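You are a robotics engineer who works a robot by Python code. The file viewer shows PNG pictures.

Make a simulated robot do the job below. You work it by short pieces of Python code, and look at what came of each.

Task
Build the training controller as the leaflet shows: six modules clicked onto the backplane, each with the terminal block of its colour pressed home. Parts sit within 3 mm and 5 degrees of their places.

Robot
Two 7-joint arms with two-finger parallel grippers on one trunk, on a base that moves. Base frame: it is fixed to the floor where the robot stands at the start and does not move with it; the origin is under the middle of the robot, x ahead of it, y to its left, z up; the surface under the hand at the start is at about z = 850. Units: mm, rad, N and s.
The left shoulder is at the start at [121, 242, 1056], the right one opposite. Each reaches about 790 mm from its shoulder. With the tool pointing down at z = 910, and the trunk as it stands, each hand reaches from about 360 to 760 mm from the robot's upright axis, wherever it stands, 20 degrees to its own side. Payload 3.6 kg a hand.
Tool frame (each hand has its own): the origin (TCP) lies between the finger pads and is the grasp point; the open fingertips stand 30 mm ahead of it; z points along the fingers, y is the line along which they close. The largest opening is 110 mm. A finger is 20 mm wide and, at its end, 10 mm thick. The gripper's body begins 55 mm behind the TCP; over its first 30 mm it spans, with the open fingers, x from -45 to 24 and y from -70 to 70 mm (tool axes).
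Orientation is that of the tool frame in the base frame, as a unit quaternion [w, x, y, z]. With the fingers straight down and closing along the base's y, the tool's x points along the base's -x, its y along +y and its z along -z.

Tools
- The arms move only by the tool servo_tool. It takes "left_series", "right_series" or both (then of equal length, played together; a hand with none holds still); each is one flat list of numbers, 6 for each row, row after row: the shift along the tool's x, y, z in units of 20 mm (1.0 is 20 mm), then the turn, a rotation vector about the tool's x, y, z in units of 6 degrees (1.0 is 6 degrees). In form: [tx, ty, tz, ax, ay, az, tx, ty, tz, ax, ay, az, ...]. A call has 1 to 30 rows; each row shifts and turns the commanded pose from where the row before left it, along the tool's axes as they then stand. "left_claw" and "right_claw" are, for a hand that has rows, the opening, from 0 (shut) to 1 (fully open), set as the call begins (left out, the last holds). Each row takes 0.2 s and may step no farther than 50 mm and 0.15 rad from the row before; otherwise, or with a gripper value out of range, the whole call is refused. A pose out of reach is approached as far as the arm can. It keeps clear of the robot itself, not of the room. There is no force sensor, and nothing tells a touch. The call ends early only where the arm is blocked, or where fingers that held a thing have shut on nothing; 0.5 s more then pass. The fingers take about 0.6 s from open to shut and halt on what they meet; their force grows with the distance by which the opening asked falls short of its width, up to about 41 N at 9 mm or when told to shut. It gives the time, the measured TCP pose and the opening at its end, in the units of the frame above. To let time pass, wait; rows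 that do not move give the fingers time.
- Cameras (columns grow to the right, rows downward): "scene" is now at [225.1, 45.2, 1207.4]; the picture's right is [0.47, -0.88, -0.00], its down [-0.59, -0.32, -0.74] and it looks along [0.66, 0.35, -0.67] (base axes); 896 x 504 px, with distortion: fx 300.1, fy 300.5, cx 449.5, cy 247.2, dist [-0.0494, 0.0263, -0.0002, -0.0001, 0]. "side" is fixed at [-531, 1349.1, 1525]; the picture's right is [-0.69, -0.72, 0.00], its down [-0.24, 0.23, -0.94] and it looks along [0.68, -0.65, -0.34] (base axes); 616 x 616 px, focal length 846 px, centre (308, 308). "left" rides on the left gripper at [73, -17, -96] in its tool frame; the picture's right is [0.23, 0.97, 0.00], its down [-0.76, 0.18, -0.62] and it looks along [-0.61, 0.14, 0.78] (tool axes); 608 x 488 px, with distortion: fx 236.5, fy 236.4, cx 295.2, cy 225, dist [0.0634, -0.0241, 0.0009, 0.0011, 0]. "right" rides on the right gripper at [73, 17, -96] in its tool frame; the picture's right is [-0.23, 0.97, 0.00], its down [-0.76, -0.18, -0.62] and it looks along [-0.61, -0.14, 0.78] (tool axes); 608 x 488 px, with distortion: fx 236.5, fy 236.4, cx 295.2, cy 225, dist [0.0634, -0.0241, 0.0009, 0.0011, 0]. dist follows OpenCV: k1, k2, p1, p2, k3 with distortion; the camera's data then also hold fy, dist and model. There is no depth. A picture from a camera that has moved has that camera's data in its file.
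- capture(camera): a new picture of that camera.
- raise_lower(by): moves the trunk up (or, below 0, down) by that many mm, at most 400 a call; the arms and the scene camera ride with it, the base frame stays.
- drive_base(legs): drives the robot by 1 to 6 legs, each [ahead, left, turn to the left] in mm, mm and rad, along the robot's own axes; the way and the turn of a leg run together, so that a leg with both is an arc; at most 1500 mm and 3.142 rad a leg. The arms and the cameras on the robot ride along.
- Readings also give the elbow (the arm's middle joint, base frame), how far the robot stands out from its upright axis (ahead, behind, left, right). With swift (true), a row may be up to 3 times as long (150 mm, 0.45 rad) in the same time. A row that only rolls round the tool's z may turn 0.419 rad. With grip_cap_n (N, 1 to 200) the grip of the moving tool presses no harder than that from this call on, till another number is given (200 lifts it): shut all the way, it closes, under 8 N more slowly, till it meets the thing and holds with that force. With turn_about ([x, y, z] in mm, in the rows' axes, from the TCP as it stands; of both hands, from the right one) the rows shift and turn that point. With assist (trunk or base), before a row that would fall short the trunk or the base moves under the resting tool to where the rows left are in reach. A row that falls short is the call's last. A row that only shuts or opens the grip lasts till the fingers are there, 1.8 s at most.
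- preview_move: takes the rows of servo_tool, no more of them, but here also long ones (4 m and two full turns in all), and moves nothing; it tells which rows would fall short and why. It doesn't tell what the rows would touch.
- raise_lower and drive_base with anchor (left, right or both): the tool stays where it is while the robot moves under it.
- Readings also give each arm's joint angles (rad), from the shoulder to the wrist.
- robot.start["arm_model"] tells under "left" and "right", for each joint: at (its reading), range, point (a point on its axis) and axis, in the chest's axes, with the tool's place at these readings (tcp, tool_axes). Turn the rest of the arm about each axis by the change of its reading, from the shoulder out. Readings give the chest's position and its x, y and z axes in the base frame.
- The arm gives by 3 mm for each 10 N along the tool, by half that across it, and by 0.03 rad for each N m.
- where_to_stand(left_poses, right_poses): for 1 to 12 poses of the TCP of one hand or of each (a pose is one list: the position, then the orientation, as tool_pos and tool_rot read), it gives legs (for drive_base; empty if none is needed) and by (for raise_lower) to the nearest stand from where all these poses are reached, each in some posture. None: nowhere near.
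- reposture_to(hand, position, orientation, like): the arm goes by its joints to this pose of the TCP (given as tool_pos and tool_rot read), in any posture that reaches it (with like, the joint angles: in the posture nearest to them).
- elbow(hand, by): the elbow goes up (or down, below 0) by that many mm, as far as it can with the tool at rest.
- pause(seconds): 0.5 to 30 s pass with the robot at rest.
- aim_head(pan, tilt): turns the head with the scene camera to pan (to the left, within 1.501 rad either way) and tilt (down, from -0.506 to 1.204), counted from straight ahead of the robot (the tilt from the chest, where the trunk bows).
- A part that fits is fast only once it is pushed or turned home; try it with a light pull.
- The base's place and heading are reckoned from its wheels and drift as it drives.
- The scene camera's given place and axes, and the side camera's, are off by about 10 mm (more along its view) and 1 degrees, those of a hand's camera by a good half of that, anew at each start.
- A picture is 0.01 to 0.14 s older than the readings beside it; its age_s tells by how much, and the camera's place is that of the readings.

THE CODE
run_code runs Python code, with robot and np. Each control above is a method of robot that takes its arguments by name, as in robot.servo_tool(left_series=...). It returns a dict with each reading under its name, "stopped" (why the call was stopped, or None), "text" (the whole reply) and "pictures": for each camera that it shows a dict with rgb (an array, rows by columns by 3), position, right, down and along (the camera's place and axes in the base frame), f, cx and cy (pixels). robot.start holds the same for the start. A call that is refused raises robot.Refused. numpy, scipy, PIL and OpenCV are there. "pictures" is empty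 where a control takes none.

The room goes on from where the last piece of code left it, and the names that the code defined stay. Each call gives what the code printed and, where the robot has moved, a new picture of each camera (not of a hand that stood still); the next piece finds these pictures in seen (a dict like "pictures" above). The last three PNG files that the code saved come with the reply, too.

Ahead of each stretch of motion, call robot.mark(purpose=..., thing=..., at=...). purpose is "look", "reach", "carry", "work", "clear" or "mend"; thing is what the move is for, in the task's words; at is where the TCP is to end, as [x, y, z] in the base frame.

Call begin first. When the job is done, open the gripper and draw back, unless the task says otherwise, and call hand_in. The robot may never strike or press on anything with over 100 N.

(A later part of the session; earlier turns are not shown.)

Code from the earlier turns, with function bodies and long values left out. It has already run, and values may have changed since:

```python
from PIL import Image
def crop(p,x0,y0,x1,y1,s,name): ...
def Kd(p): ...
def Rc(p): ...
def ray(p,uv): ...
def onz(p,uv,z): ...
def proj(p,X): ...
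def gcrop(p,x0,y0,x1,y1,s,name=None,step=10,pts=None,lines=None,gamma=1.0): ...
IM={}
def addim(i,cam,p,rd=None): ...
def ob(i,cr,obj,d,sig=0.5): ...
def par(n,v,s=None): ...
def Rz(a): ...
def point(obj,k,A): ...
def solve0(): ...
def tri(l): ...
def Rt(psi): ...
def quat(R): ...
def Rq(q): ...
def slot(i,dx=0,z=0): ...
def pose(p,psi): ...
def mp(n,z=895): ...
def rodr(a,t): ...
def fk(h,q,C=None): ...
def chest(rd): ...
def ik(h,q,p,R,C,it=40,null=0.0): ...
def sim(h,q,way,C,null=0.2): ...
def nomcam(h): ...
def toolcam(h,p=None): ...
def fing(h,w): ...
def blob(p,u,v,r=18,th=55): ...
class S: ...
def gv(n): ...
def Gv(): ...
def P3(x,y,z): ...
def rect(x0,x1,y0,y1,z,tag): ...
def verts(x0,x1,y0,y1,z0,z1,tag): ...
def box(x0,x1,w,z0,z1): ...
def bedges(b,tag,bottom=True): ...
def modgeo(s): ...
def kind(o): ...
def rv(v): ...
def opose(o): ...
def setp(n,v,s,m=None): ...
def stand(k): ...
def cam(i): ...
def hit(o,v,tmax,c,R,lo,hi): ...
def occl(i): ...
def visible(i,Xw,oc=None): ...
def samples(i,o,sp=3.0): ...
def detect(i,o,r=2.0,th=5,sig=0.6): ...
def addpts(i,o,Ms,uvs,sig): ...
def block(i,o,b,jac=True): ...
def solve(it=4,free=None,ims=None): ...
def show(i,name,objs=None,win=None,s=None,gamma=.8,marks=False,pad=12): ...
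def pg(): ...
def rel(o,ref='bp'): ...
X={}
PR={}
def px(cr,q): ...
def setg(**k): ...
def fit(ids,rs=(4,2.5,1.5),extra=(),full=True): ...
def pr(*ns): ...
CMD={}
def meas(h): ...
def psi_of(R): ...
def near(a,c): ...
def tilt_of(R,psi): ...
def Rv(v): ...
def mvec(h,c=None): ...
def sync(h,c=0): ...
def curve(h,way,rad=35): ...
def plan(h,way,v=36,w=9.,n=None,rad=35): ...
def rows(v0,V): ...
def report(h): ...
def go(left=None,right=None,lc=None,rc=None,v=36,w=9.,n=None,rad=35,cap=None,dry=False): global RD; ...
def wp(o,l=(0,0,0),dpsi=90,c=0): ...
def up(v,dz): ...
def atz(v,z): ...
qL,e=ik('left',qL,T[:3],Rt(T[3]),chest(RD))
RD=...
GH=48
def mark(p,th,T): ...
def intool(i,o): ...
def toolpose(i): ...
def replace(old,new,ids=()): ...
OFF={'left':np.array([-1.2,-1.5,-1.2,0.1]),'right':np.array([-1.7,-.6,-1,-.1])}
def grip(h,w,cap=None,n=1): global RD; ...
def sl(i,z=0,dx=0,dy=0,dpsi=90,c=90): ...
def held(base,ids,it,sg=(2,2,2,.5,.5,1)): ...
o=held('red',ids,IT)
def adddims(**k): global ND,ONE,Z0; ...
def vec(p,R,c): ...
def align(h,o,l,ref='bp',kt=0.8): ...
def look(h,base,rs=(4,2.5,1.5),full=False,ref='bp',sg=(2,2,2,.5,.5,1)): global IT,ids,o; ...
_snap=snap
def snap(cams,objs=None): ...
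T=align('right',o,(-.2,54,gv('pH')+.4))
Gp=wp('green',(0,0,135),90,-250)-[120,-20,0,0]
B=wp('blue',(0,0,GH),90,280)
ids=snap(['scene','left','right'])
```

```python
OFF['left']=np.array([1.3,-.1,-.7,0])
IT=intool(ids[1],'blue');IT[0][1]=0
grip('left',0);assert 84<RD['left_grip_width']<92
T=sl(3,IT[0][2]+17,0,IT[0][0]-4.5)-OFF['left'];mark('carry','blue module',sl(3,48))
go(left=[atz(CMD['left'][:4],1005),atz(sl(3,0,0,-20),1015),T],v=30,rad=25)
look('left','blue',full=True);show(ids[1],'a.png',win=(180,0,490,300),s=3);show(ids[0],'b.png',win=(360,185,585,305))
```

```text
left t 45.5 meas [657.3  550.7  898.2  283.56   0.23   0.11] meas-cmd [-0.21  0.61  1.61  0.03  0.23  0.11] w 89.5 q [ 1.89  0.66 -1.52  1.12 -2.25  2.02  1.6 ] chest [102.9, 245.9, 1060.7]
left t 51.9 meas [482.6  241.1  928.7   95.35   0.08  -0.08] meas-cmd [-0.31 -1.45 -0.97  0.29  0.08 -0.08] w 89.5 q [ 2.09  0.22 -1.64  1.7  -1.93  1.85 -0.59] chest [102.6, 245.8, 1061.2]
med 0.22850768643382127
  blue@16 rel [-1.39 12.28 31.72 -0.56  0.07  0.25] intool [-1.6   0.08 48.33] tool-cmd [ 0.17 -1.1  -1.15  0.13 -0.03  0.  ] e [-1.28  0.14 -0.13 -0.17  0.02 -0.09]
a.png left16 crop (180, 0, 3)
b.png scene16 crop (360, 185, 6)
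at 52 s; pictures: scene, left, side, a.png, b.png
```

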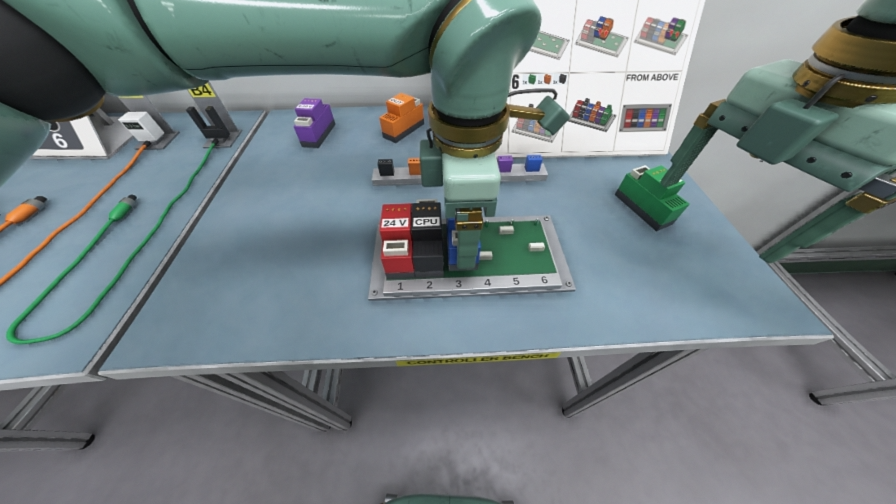

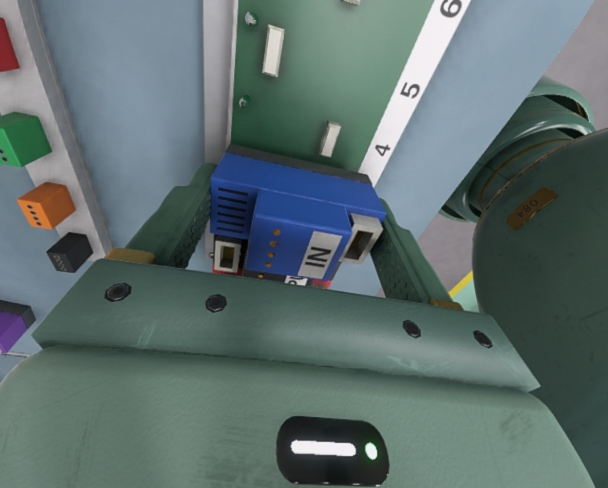

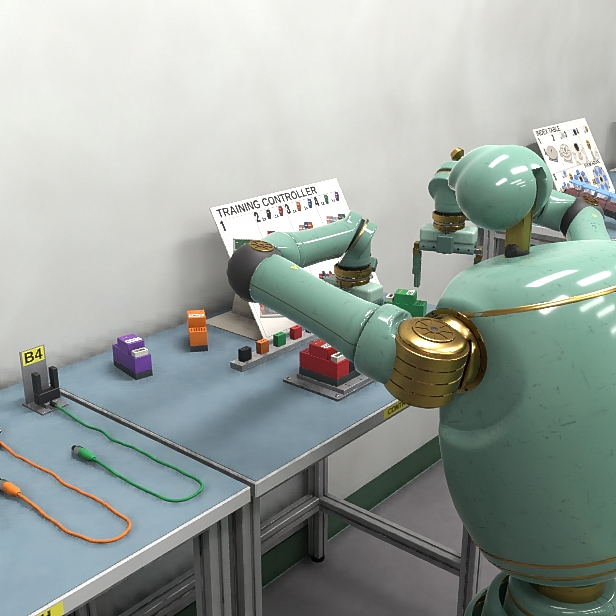

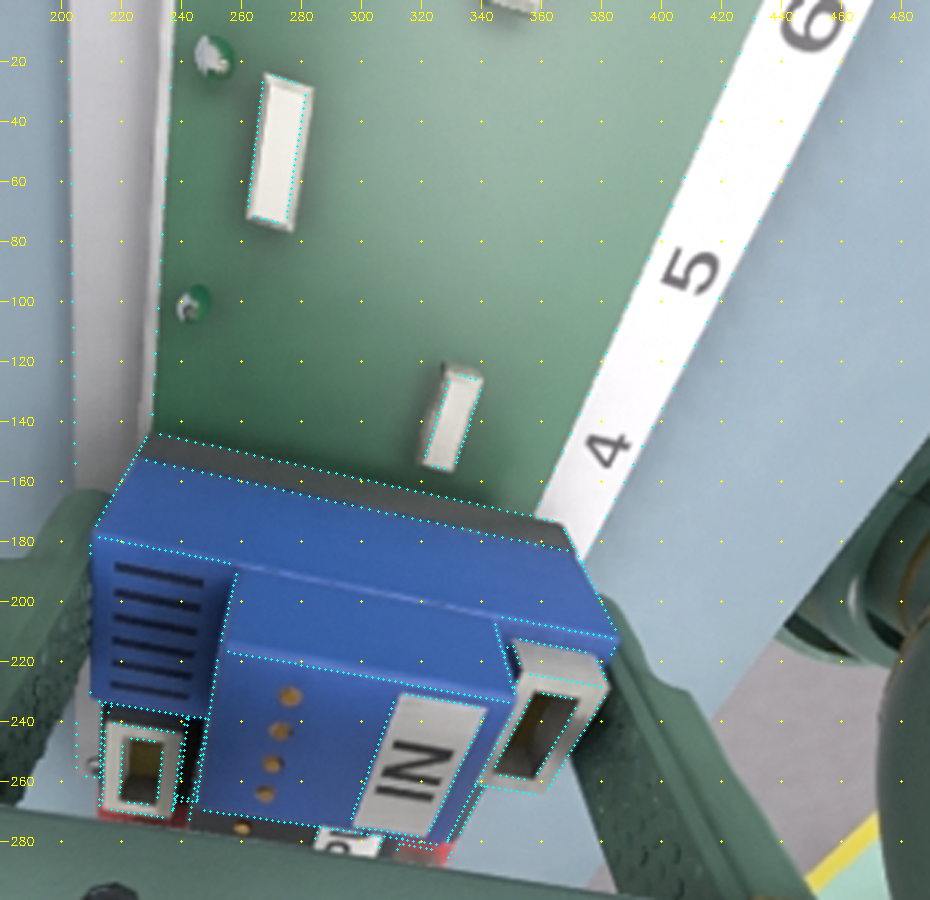

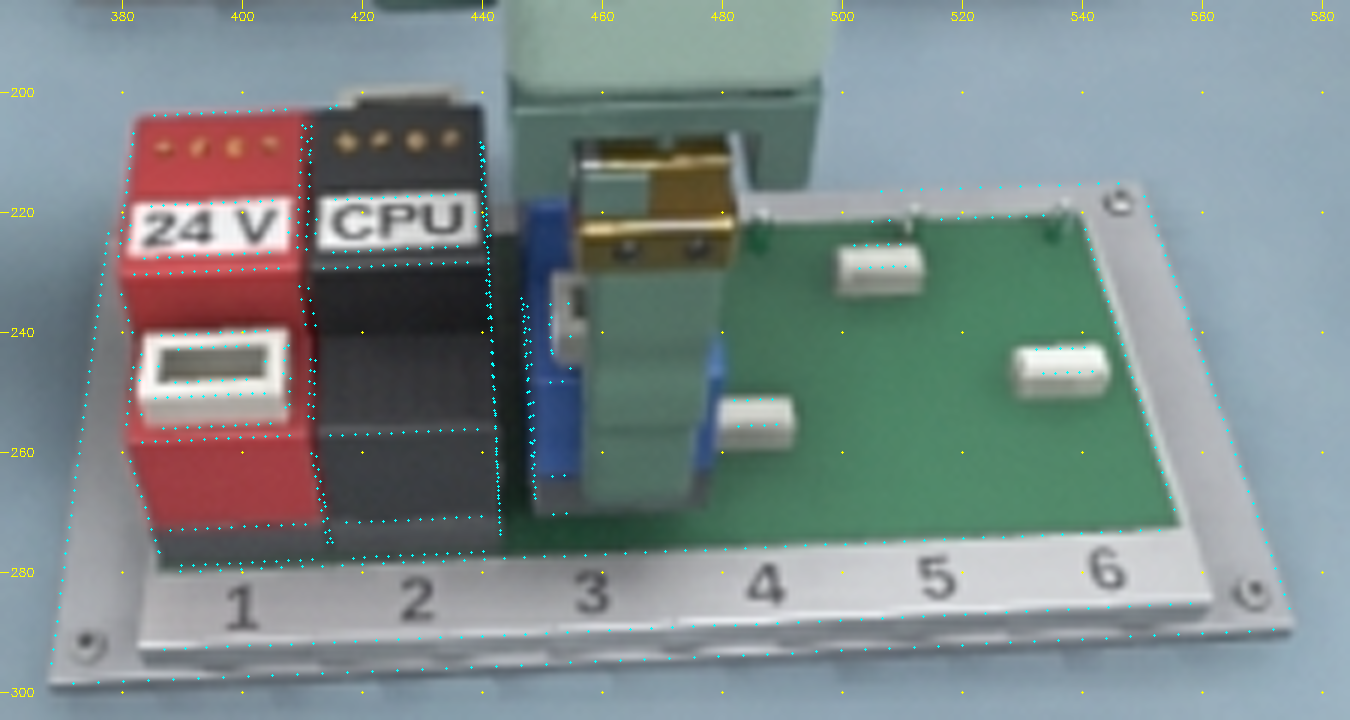

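```python
def seat(h,name,k):
    global T
    y=(3.5-k)*36
    T=align(h,o,(-.1,y,gv('pH')+.4),kt=1.0)
    go(**{h:[up(T,13.5),up(T,3)]},v=3.5,rad=1.5)
    look(h,name);r=rel(o)
    assert r[2]<20.3 and abs(r[0])<1 and abs(r[1]-y)<1 and abs(r[3:]).max()<1.5
    mark('work',name+' module',T)
    go(**{h:[up(T,-8)]},v=3.5)
    look(h,name);z=rel(o)[2]
    assert z<16.8
    go(**{h:[up(T,2.2)]},v=4)
    look(h,name);print('rise under pull',rel(o)[2]-z)
seat('left','blue',3)
```

```text
left t 53.5 meas [484.6  246.8  916.4   95.19   0.57  -0.06] meas-cmd [ 0.93 -1.06 -0.38  0.38  0.01 -0.04] w 89.5 q [ 2.07  0.23 -1.66  1.71 -1.95  1.83 -0.58] chest [102.8, 245.8, 1061.1]
  blue@17 rel [-0.15 17.96 20.1  -0.08  0.04  0.27] intool [-1.4   0.03 48.12] tool-cmd [ 0.02 -0.9  -0.1   0.38 -0.09 -0.03] e [ 0.14 -0.39  0.91 -0.07  0.07 -0.  ]
left t 54.7 meas [483.9  245.8  912.8   95.27  -0.08  -0.08] meas-cmd [ 0.23 -2.06  7.02  0.45 -0.64 -0.07] w 89.5 q [ 2.06  0.24 -1.66  1.72 -1.95  1.82 -0.58] chest [101.6, 246.1, 1062.4]
  blue@18 rel [ 0.27 18.11 16.44 -0.73  0.13  0.16] intool [-1.42  0.09 48.23] tool-cmd [ 0.5  -0.22  7.37  0.33 -0.69 -0.02] e [-0.91 -0.63 -0.39 -0.04  0.17 -0.09]
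left t 56.0 meas [483.9  245.8  912.8   95.27  -0.08  -0.08] meas-cmd [ 0.23 -2.06 -3.18  0.45 -0.64 -0.07] w 89.5 q [ 2.06  0.24 -1.66  1.72 -1.95  1.82 -0.58] chest [102.5, 245.6, 1061.5]
  blue@19 rel [ 0.31 18.09 16.48 -0.72  0.13  0.15] intool [-1.4   0.06 48.21] tool-cmd [ 0.53 -0.22 -2.82  0.33 -0.69  0.01] e [-0.93 -0.63 -0.38 -0.03  0.17 -0.08]
rise under pull 0.04054789939860726
at 56 s; pictures: scene, left, side
```

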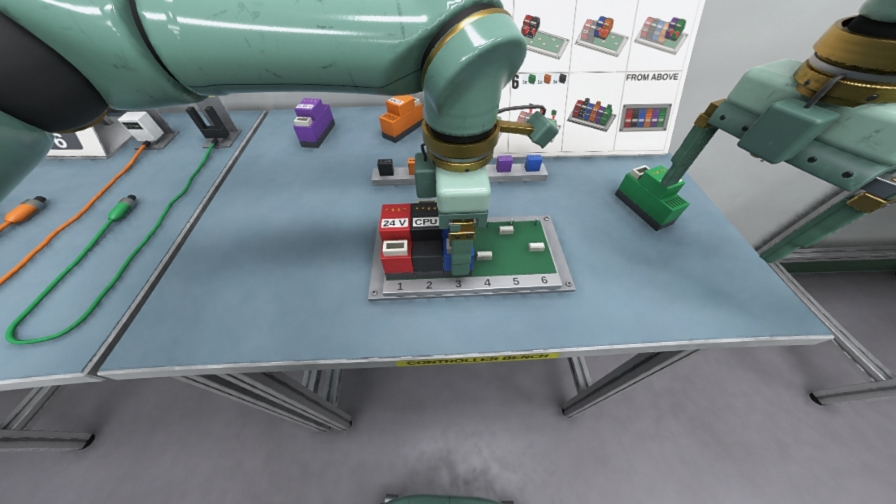

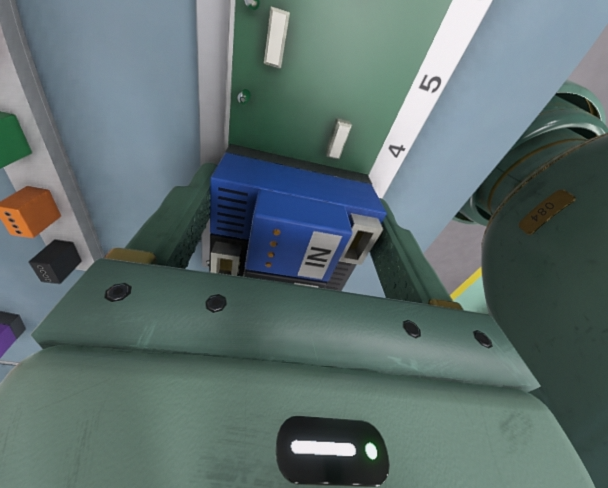

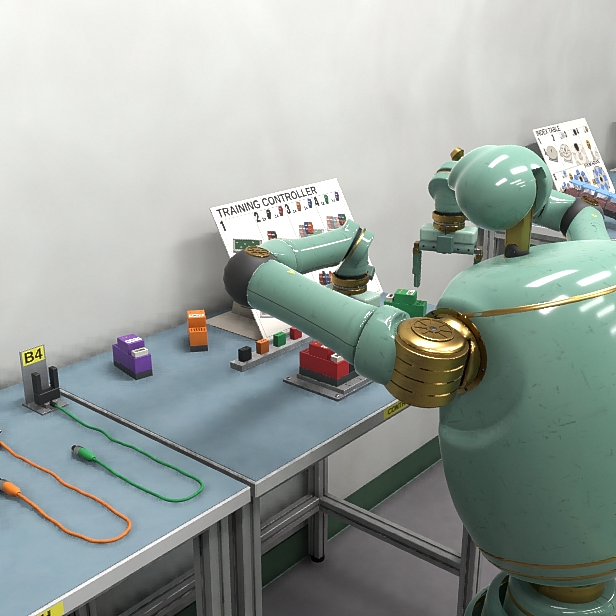

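```python
def boxlines(c,R,lo,hi):
    C=np.array([[x,y,z] for x in(lo[0],hi[0]) for y in(lo[1],hi[1]) for z in(lo[2],hi[2])])@R.T+c
    return [C[[a,b]] for a in range(8) for b in range(a) if bin(a^b).count('1')==1]
lo,hi=(-14,-14,-27),(14,14,-2)
out=[]
for si,hi_ in(('scene10','right10'),('scene16','left16'),('scene5','left5'),('scene2','right2')):
    c=cam(hi_);s=cam(si);u=proj(s,c['position'])[0].astype(int)
    out.append(gcrop(s,u[0]-35,u[1]-50,u[0]+35,u[1]+20,7,lines=[proj(s,l) for l in boxlines(c['position'],Rc(c),lo,hi)]))
Image.fromarray(np.vstack([np.hstack(out[:2]),np.hstack(out[2:])])).save('a.png')
gcrop(IM['side0'],175,195,300,355,6,'b.png')
gcrop(IM['scene15'],370,0,490,170,6,'c.png')
print(tri([('scene0',px((460,35,4),(131,38))),('side0',px((90,180,4),(477,109)))]))
```

```text
[ 851.84  281.2  1114.17]
at 56 s; pictures: a.png, b.png, c.png
```

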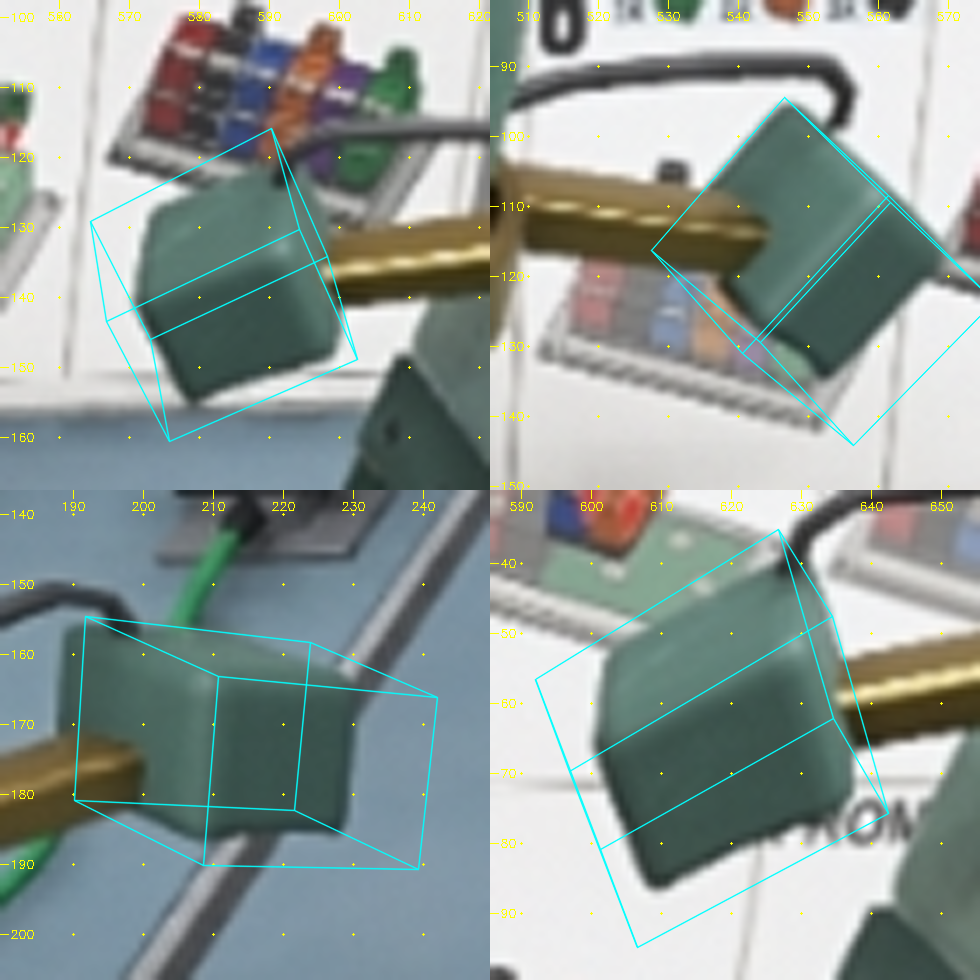

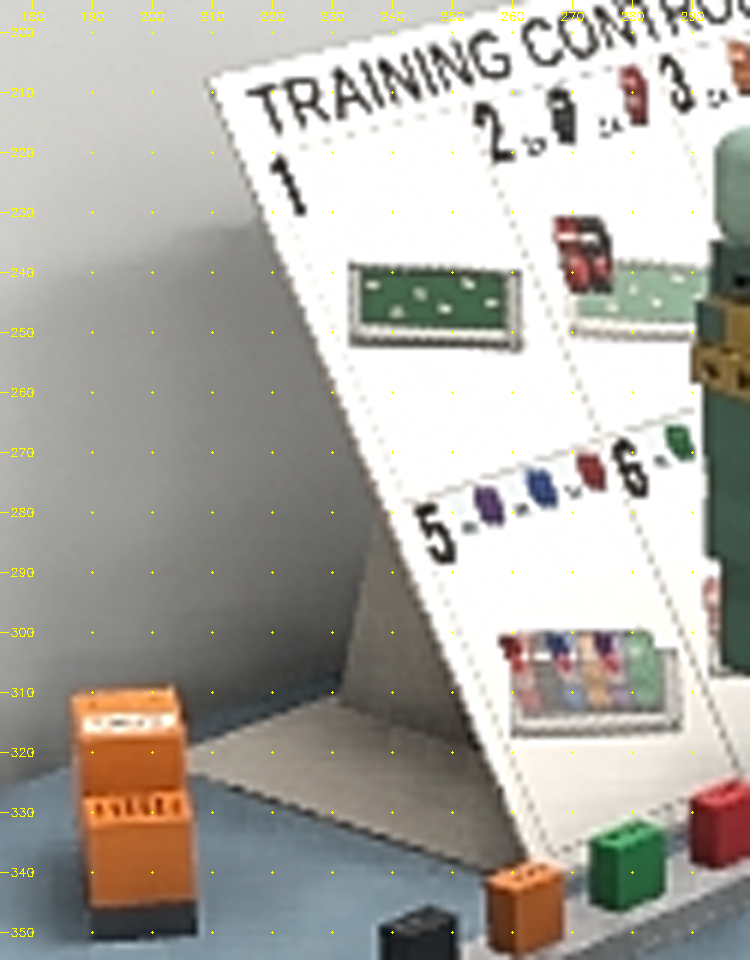

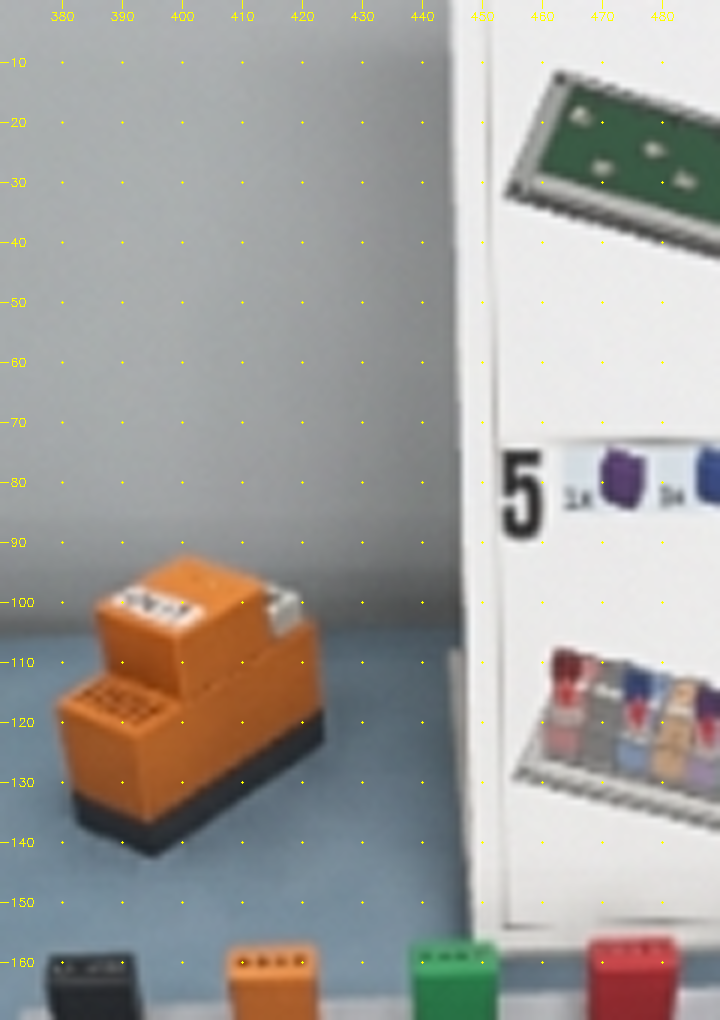

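```python
LB=onz(cam('scene15'),(448.6,157.5),gv('zt')+3)[0];LT=np.array([851.8,281.2,1114.2]);print(LB)
e1=(LT-LB)/np.linalg.norm(LT-LB);e2=Rz(X['bp'][5])@[0,-1,0];e2-=e1*(e1@e2);e2/=np.linalg.norm(e2);e3=np.cross(e1,e2)
def dleaf(Pp):
    q=(Pp-LB)@np.stack([e1,e2,e3],1);return np.linalg.norm(q-np.clip(q,[0,0,-3],[np.linalg.norm(LT-LB),425,3]),axis=1)
def grid(lo,hi): return np.array(np.meshgrid(*[np.linspace(a,b,max(2,int((b-a)/6))) for a,b in zip(lo,hi)])).reshape(3,-1).T
def parts(h):
    tc=cam('T'+h);cyl=np.array([[45*np.cos(a),45*np.sin(a),z] for a in np.linspace(0,6.28,24) for z in range(-235,-100,10)])
    return dict(cam=grid((-13,-13,-28),(13,13,0))@Rc(tc).T+tc['position'],body=grid((-26,-76,-115),(26,76,-50)),back=grid((-47,-70,-115),(0,70,-55)),fing=grid((-10,-74,-55),(10,74,30)),wrist=cyl)
PT={h:parts(h) for h in('left','right')}
def clear(h,V): return {k:round(min(dleaf(p@Rv(v).T+v[:3]).min() for v in V),1) for k,p in PT[h].items()}
def leaned(o,l,ang,c=90,dpsi=90):
    t,R=opose(o);D=R@rv([-ang,0,0])@R.T;v=wp(o,l,dpsi,c);piv=t+R@(np.array(l,float)-[0,0,17]);return vec(piv+D@(v[:3]-piv),D@Rt(v[3]),v[3])
C=chest(RD);Cn=(C[0]+[130,-20,0],C[1])
for ang in(0,6,10):
    v=leaned('orange',(0,0,GH),ang,60);print(ang,v,clear('left',[up(v,z) for z in(0,20,40,60,80)]),ik('left',[2.03,.2,-1.89,.81,-1.81,1.79,-2.17],v[:3],Rv(v),Cn),ik('left',[2.03,.2,-1.89,.81,-1.81,1.79,-2.17],v[:3]+[0,0,70],Rv(v),Cn))
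sd_=robot.capture(camera='side')['pictures']['side']
L=[]
for z in(850,790):
    for x in(100,140,180): L.append(np.array([[x-150+150*np.cos(a),246+150*np.sin(a),z] for a in np.linspace(-1.2,1.2,15)]))
gcrop(sd_,350,380,616,616,4,'a.png',step=50,lines=[proj(cam('side0'),l) for l in L])
gcrop(IM['right15'],380,60,608,330,4,'b.png',step=50,lines=[proj(cam('right15'),l) for l in L])
gcrop(IM['left5'],380,100,608,330,4,'c.png',step=50,lines=[proj(cam('left5'),l) for l in L])
```

```text
[705.79 267.37 851.48]
0 [801.76 364.65 896.48  55.98   0.     0.  ] {'cam': np.float64(0.0), 'body': np.float64(21.2), 'back': np.float64(47.2), 'fing': np.float64(55.0), 'wrist': np.float64(43.2)} (array([ 2.05,  0.26, -1.88,  0.96, -1.82,  1.77, -2.06]), np.float64(6.646628677518479e-08)) (array([ 2.17,  0.22, -1.9 ,  0.88, -1.8 ,  1.92, -2.17]), np.float64(1.4210444544761307e-06))
6 [802.76 366.13 896.39  55.98  -4.97   3.36] {'cam': np.float64(3.6), 'body': np.float64(33.8), 'back': np.float64(60.2), 'fing': np.float64(62.0), 'wrist': np.float64(53.2)} (array([ 2.02,  0.26, -1.85,  0.87, -1.76,  1.81, -2.15]), np.float64(1.3058256849076579e-08)) (array([ 2.14,  0.22, -1.88,  0.79, -1.74,  1.96, -2.27]), np.float64(1.9335163662879764e-06))
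10 [803.41 367.1  896.22  55.98  -8.29   5.59] {'cam': np.float64(7.8), 'body': np.float64(42.5), 'back': np.float64(69.1), 'fing': np.float64(66.7), 'wrist': np.float64(59.9)} (array([ 2.  ,  0.25, -1.83,  0.81, -1.72,  1.84, -2.22]), np.float64(5.1580793372927954e-08)) (array([ 2.13,  0.21, -1.87,  0.72, -1.71,  2.  , -2.34]), np.float64(5.415597414869581e-06))
at 56 s; pictures: a.png, b.png, c.png
```

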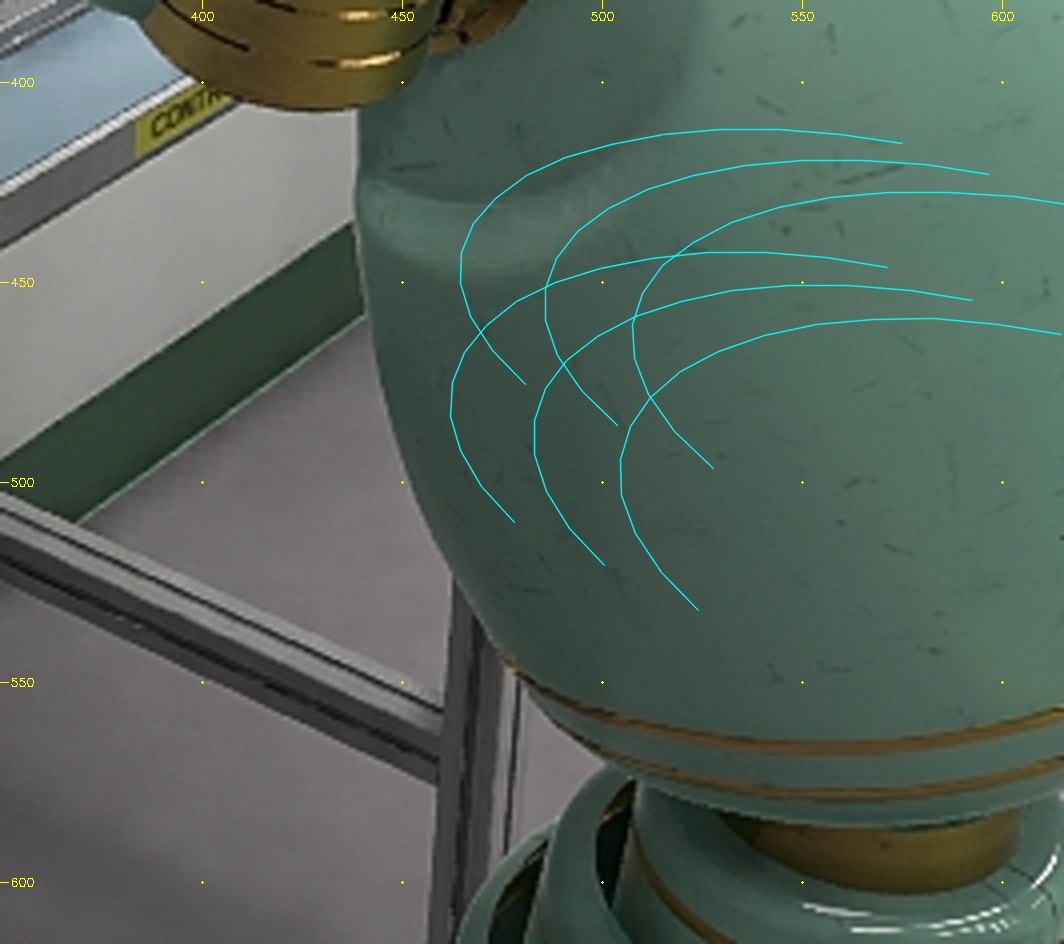

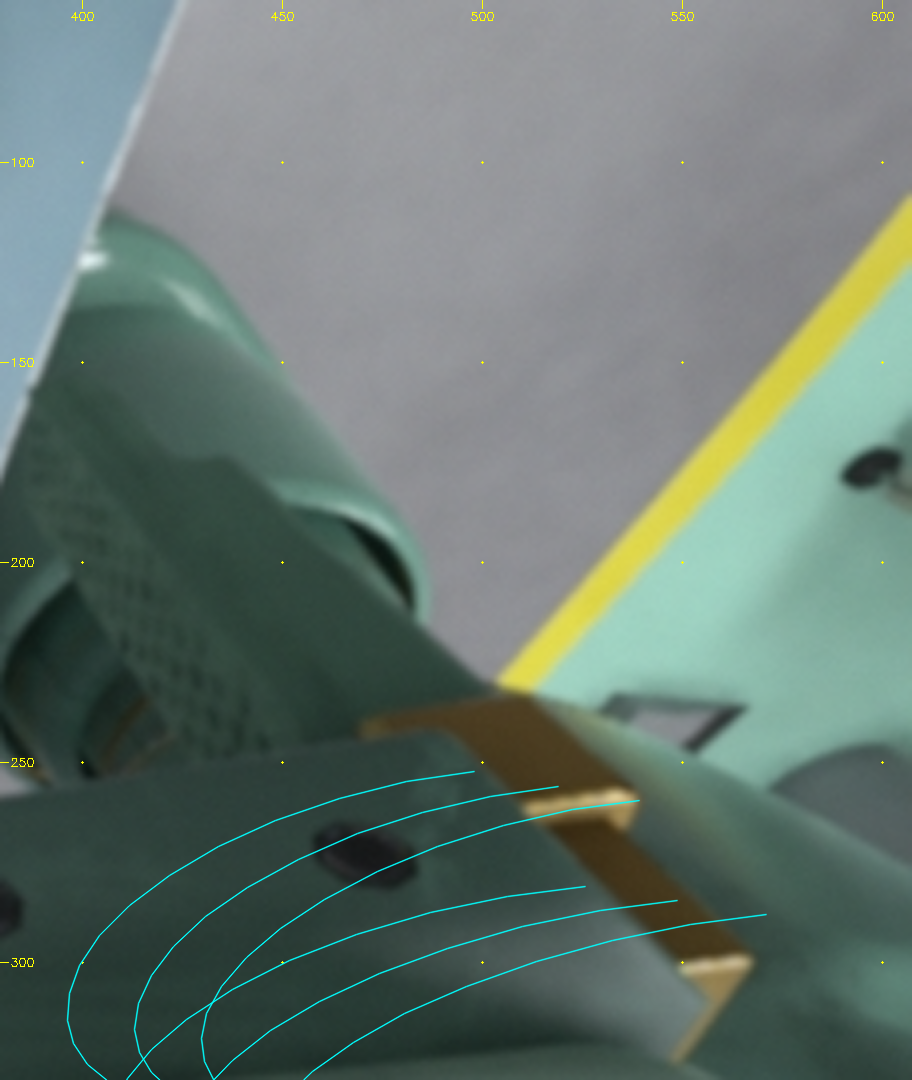

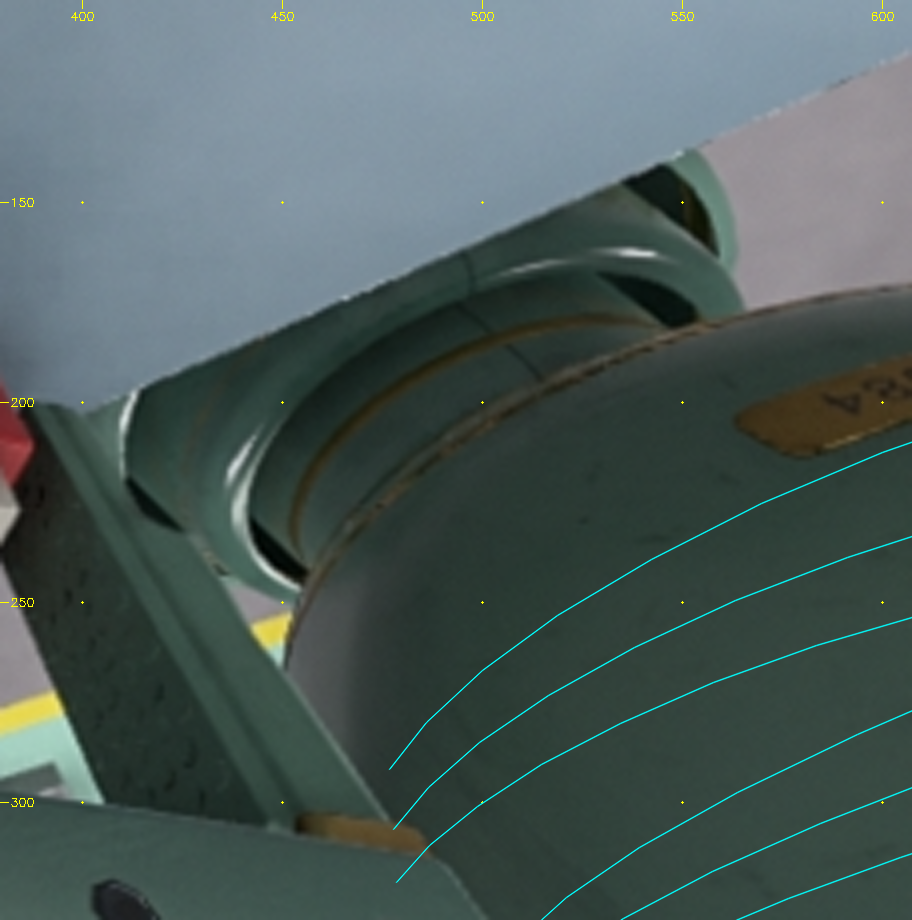

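```python
print('plate',tri([('left3',(451,228)),('left4',(496,278.5)),('left16',(531,208))]))
def Cst(dx,dy,dh):
    b=np.array([1.5,245.5,0]);Q=Rz(np.degrees(dh));return (Q@(C[0]-b)+b+[dx,dy,0],Q@C[1])
for ang in(15,18):
    v=leaned('orange',(0,1,GH),ang,60);print(ang,v,[clear('left',[up(v,z)])['cam'] for z in(0,20,40,60,80)])
v=leaned('orange',(0,1,GH),16,60)
for st in((70,-10,-.25),(70,0,-.33),(80,0,-.3)):
    Cn=Cst(*st);print(st,'shoulders',fk('left',qL,Cn)[2][1],fk('right',qL,Cn)[2][1])
    for z in(0,75): print(ik('left',[2.03,.4,-1.7,.81,-1.9,1.9,-2.17],v[:3]+[0,0,z],Rv(v),Cn))
Cn=Cst(75,0,-.3)
q=sim('left',RD['left_joint angles'],[('s',slot(3,120,200),95),('orange',mp('orange'),55),('s4',slot(4,0,60),95),('purple',mp('purple'),85),('s5',slot(5,0,60),95),('kblack',[645,374,900],5),('kblue',[668,125,900],5),('s1',slot(1,-34,110),5),('s6',slot(6,34,110),5)],Cn)
q=sim('right',RD['right_joint angles'],[('s',[470,-100,985],-265),('green',mp('green'),-244),('s6',slot(6,0,60),-265),('kgreen',[654,270,900],5),('kblue',[668,125,900],5),('s1',slot(1,-34,110),5),('s6',slot(6,34,110),5)],Cn)
```

```text
plate [161.17 244.32 762.62]
15 [804.78 369.13 895.9   55.98 -12.43   8.39] [np.float64(16.1), np.float64(19.2), np.float64(24.8), np.float64(30.5), np.float64(36.2)]
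18 [805.26 369.84 895.65  55.98 -14.92  10.07] [np.float64(22.1), np.float64(23.4), np.float64(28.2), np.float64(33.4), np.float64(38.7)]
(70, -10, -0.25) shoulders [ 248.37  439.69 1056.33] [ 126.26  -28.03 1056.04]
(array([ 1.94,  0.52, -1.72,  0.65, -1.82,  1.98, -2.43]), np.float64(0.00014078877423871614))
(array([ 2.08,  0.45, -1.81,  0.53, -1.84,  2.18, -2.57]), np.float64(0.0009258213861868151))
(70, 0, -0.33) shoulders [ 264.12  434.9  1056.33] [ 105.02  -21.57 1056.04]
(array([ 1.95,  0.7 , -1.71,  0.85, -1.82,  1.95, -2.32]), np.float64(0.00022955908871708777))
(array([ 2.11,  0.65, -1.78,  0.76, -1.85,  2.13, -2.43]), np.float64(0.00030723053724643926))
(80, 0, -0.3) shoulders [ 268.35  440.6  1056.33] [ 123.02  -20.44 1056.04]
(array([ 1.95,  0.68, -1.7 ,  0.89, -1.82,  1.94, -2.28]), np.float64(5.2598606530318395e-05))
(array([ 2.11,  0.63, -1.76,  0.81, -1.85,  2.12, -2.39]), np.float64(7.29471623207485e-05))
orange       55 [ 2.06  0.67 -1.88  1.07 -1.91  1.8  -2.08] err 0.0 elbow [ 561.  528. 1101.]
s4           95 [ 2.04  0.57 -1.61  2.22 -1.99  1.85 -0.12] err 0.0 elbow [ 568.  496. 1107.]
purple       85 [ 2.09  1.06 -1.86  1.19 -2.03  1.87 -1.84] err 0.0 elbow [ 506.  635. 1090.]
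s5           95 [ 2.04  0.46 -1.61  2.11 -1.99  1.85 -0.12] err 0.0 elbow [ 572.  460. 1108.]
kblack        5 [ 2.21  1.03 -1.91  1.93 -1.96  1.78 -2.43] err 0.0 elbow [ 508.  628. 1112.]
kblue         5 [ 2.07  0.25 -1.8   1.29 -1.87  1.76 -2.28] err 0.0 elbow [ 568.  395. 1115.]
s1            5 [ 2.28  0.92 -1.58  2.51 -1.75  1.88 -1.74] err 9.5 elbow [ 517.  602. 1144.]
s6            5 [ 2.21  0.37 -1.67  1.86 -1.82  1.82 -1.86] err 0.0 elbow [ 560.  437. 1158.]
green      -244 [ 1.98  0.47 -1.66  1.52 -2.06  1.88  1.26] err 0.0 elbow [ 359. -218. 1089.]
s6         -265 [ 2.01  0.15 -1.59  1.82 -2.01  1.86  2.25] err 0.0 elbow [ 408. -130. 1104.]
kgreen        5 [ 2.04 -0.4  -1.82  0.63 -1.78  1.82 -3.  ] err 184.7 elbow [ 423.   39. 1099.]
kblue         5 [ 2.11 -0.19 -1.96  0.86 -1.61  1.7  -3.  ] err 101.0 elbow [ 425.  -29. 1121.]
s1            5 [ 2.29 -0.37 -1.58  1.48 -1.69  1.74 -2.24] err 0.0 elbow [ 403.   36. 1173.]
s6            5 [ 2.26  0.09 -1.72  1.63 -1.7   1.73 -2.58] err 0.0 elbow [ 395. -106. 1175.]
at 56 s; pictures: none, as the robot has not moved
```

```python
print('leg',onz(cam('scene15'),[(347,424),(568,413)],0))
mark('clear','blue module',[560,470,1015])
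grip('left',110)
go(left=[atz(CMD['left'][:4],1005),[560,470,1015,78]],rad=30)
ids=snap(['scene','left']);fit(ids,full=True);print(rel(o))
th=-.28;M=np.array([[np.sin(th),-(1-np.cos(th))],[1-np.cos(th),np.sin(th)]])/th;al=np.linalg.solve(M,[78,55]);print(al)
pre={h:mvec(h) for h in CMD};Cpre=chest(RD)
mark('reach','orange module (step nearer)',[678,362,1015])
RD=robot.drive_base(legs=[[float(al[0]),float(al[1]),th]]);print(RD['text'])
```

```text
leg [[ 369.07  608.63    0.  ]
 [ 432.44 -166.19    0.  ]]
left t 56.7 meas [484.4  247.3  915.5   95.11   0.32   0.01] meas-cmd [ 0.73 -0.56 -0.48  0.29 -0.24  0.03] w 109.3 q [ 2.07  0.24 -1.66  1.72 -1.95  1.83 -0.58] chest [102.1, 245.8, 1061.7]
left t 59.3 meas [ 559.7   468.9  1013.4    78.07   -0.27   -0.22] meas-cmd [-0.3  -1.1  -1.6   0.07 -0.27 -0.22] w 109.3 q [ 2.35  0.71 -1.81  1.59 -1.88  2.02 -1.59] chest [103.1, 246.9, 1061.7]
med 0.23589670899295656
[ 0.19 17.92 16.28 -0.76  0.03  0.15]
[69.79 65.56]
t: 60.9
left_tool_pos: [680.1, 359.9, 1013.9]
left_tool_rot: [0.0, -0.516, 0.857, -0.001]
left_grip_width: 109.3
left_joint angles: [2.349, 0.707, -1.812, 1.587, -1.876, 2.026, -1.599]
left_elbow: [533.7, 607.6, 1168.6]
right_tool_pos: [453.1, -96.6, 985.0]
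right_tool_rot: [0.0, 0.766, -0.643, 0.001]
right_grip_width: 110.0
right_joint angles: [2.056, 1.035, -1.408, 2.012, -2.178, 2.309, 1.281]
right_elbow: [227.0, -260.1, 1095.7]
trunk travel left (down, up): [-174.0, 589.0]
robot x, y, heading: [80.0, 303.9, -0.283]
stands out: [630.0, 324.0, 496.0, 563.0]
chest position: [176.7, 271.9, 1062.3]
chest axes: [[0.9201, -0.271, -0.2829], [0.2825, 0.9593, -0.0001], [0.2714, -0.0798, 0.9592]]
head pan, tilt: [0.051, 0.901]
at 61 s; pictures: scene, right, left, side
```

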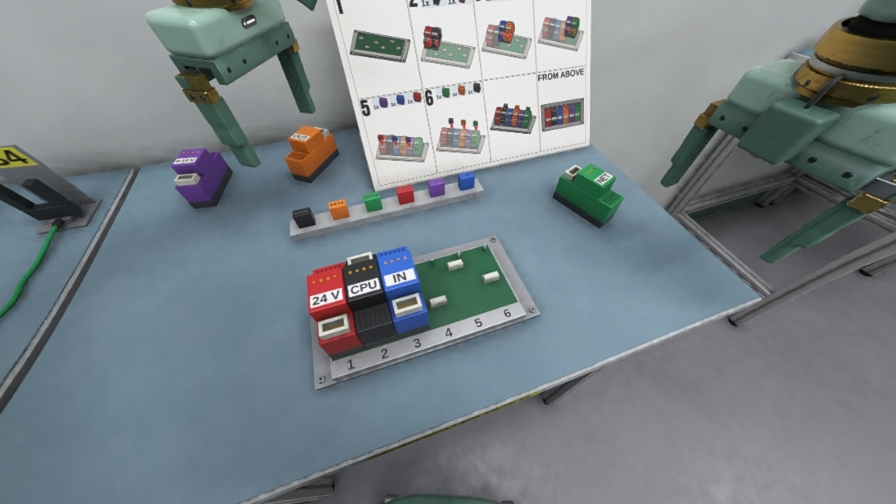

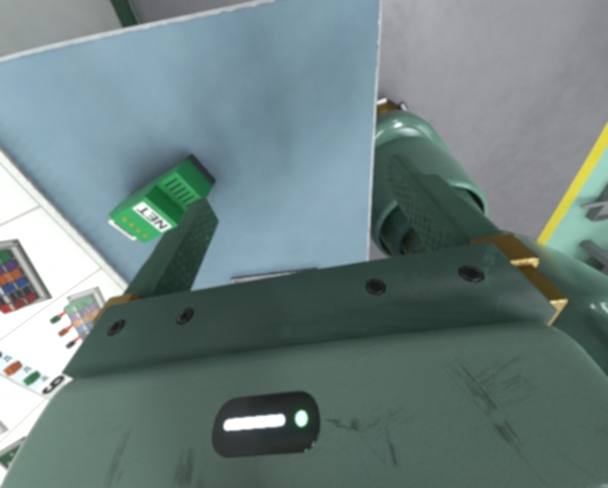

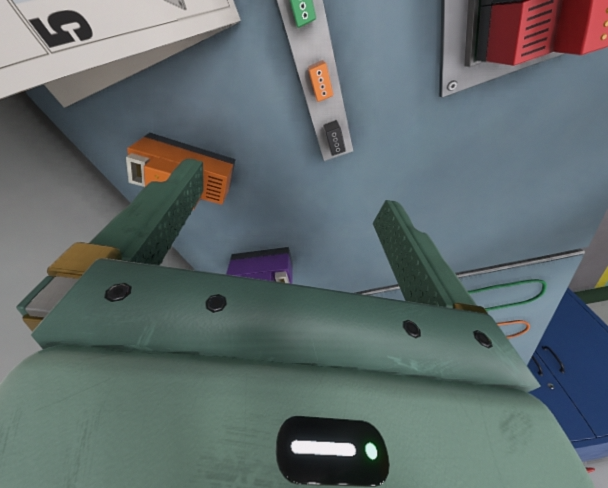

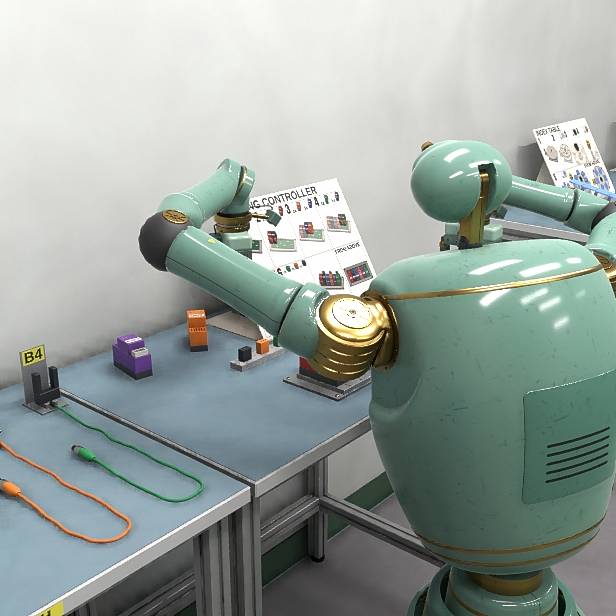

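```python
CUR=2;setp('st2',[0,0,0],[4,4,.3])
ids=snap(['scene','left','right']);fit(ids,extra=['st2']);pr('st0','st2',*['e_'+i for i in ids],'orange','purple','green','bp')
for h,i in(('left',ids[1]),('right',ids[2])):
    CMD[h]=toolpose(i);print(CMD[h],mvec(h));OFF[h]=np.zeros(4);CMD[h][4:]=0
G_=leaned('orange',(0,1,GH),16,60);H_=up(G_,75)+[0,4,0,0,0,0]
print(clear('left',plan('left',[H_,G_],v=8)));go(left=[H_,G_],dry=True)
gcrop(IM[ids[1]],0,0,400,220,3,'a.png',step=50,lines=[proj(cam(ids[1]),[LB+(LT-LB)*s for s in np.linspace(0,.6,12)])])
show(ids[0],'b.png',s=3)
crop(IM[ids[0]],350,15,600,195,5,'c.png')
```

```text
med 0.23588734375774925
st0 [-0.99 -2.29 -0.09] [0.75 0.78 0.06]
st2 [ 0.49  0.39 -0.04] [0.72 0.88 0.06]
e_scene21 [-0.11  0.84 -0.   -0.03  0.01  0.03] [0.69 0.72 0.31 0.03 0.04 0.06]
e_left21 [-0.41 -1.36 -1.87 -0.01 -0.05  0.01] [0.72 0.72 0.27 0.06 0.06 0.07]
e_right21 [ 0.56  0.55  0.72  0.02  0.03 -0.02] [0.77 0.75 0.52 0.08 0.09 0.09]
orange [802.06 364.9    0.     0.    -0.   -33.79] [0.41 0.36 0.01 0.01 0.01 0.13]
purple [781.04 537.71   0.     0.     0.    -5.37] [0.43 0.41 0.01 0.01 0.01 0.1 ]
green [588.74 -50.14  -0.    -0.    -0.    26.1 ] [0.4  0.43 0.01 0.01 0.01 0.09]
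bp [485.46 231.08  -0.    -0.     0.     5.07] [0.23 0.24 0.01 0.01 0.01 0.05]
[ 679.99  359.74 1013.06   62.02   -0.08   -0.09] [ 680.1   359.9  1013.9    62.1    -0.1    -0.06]
[ 452.66  -94.64  984.65 -260.13   -0.05    0.11] [ 453.1   -96.6   985.   -260.02   -0.07   -0.09]
{'cam': np.float64(18.2), 'body': np.float64(35.5), 'back': np.float64(59.7), 'fing': np.float64(42.5), 'wrist': np.float64(72.2)}
8 rows every row is in reach
b.png scene21 crop (159, 113, 3)
at 61 s; pictures: scene, side, a.png, b.png, c.png
```

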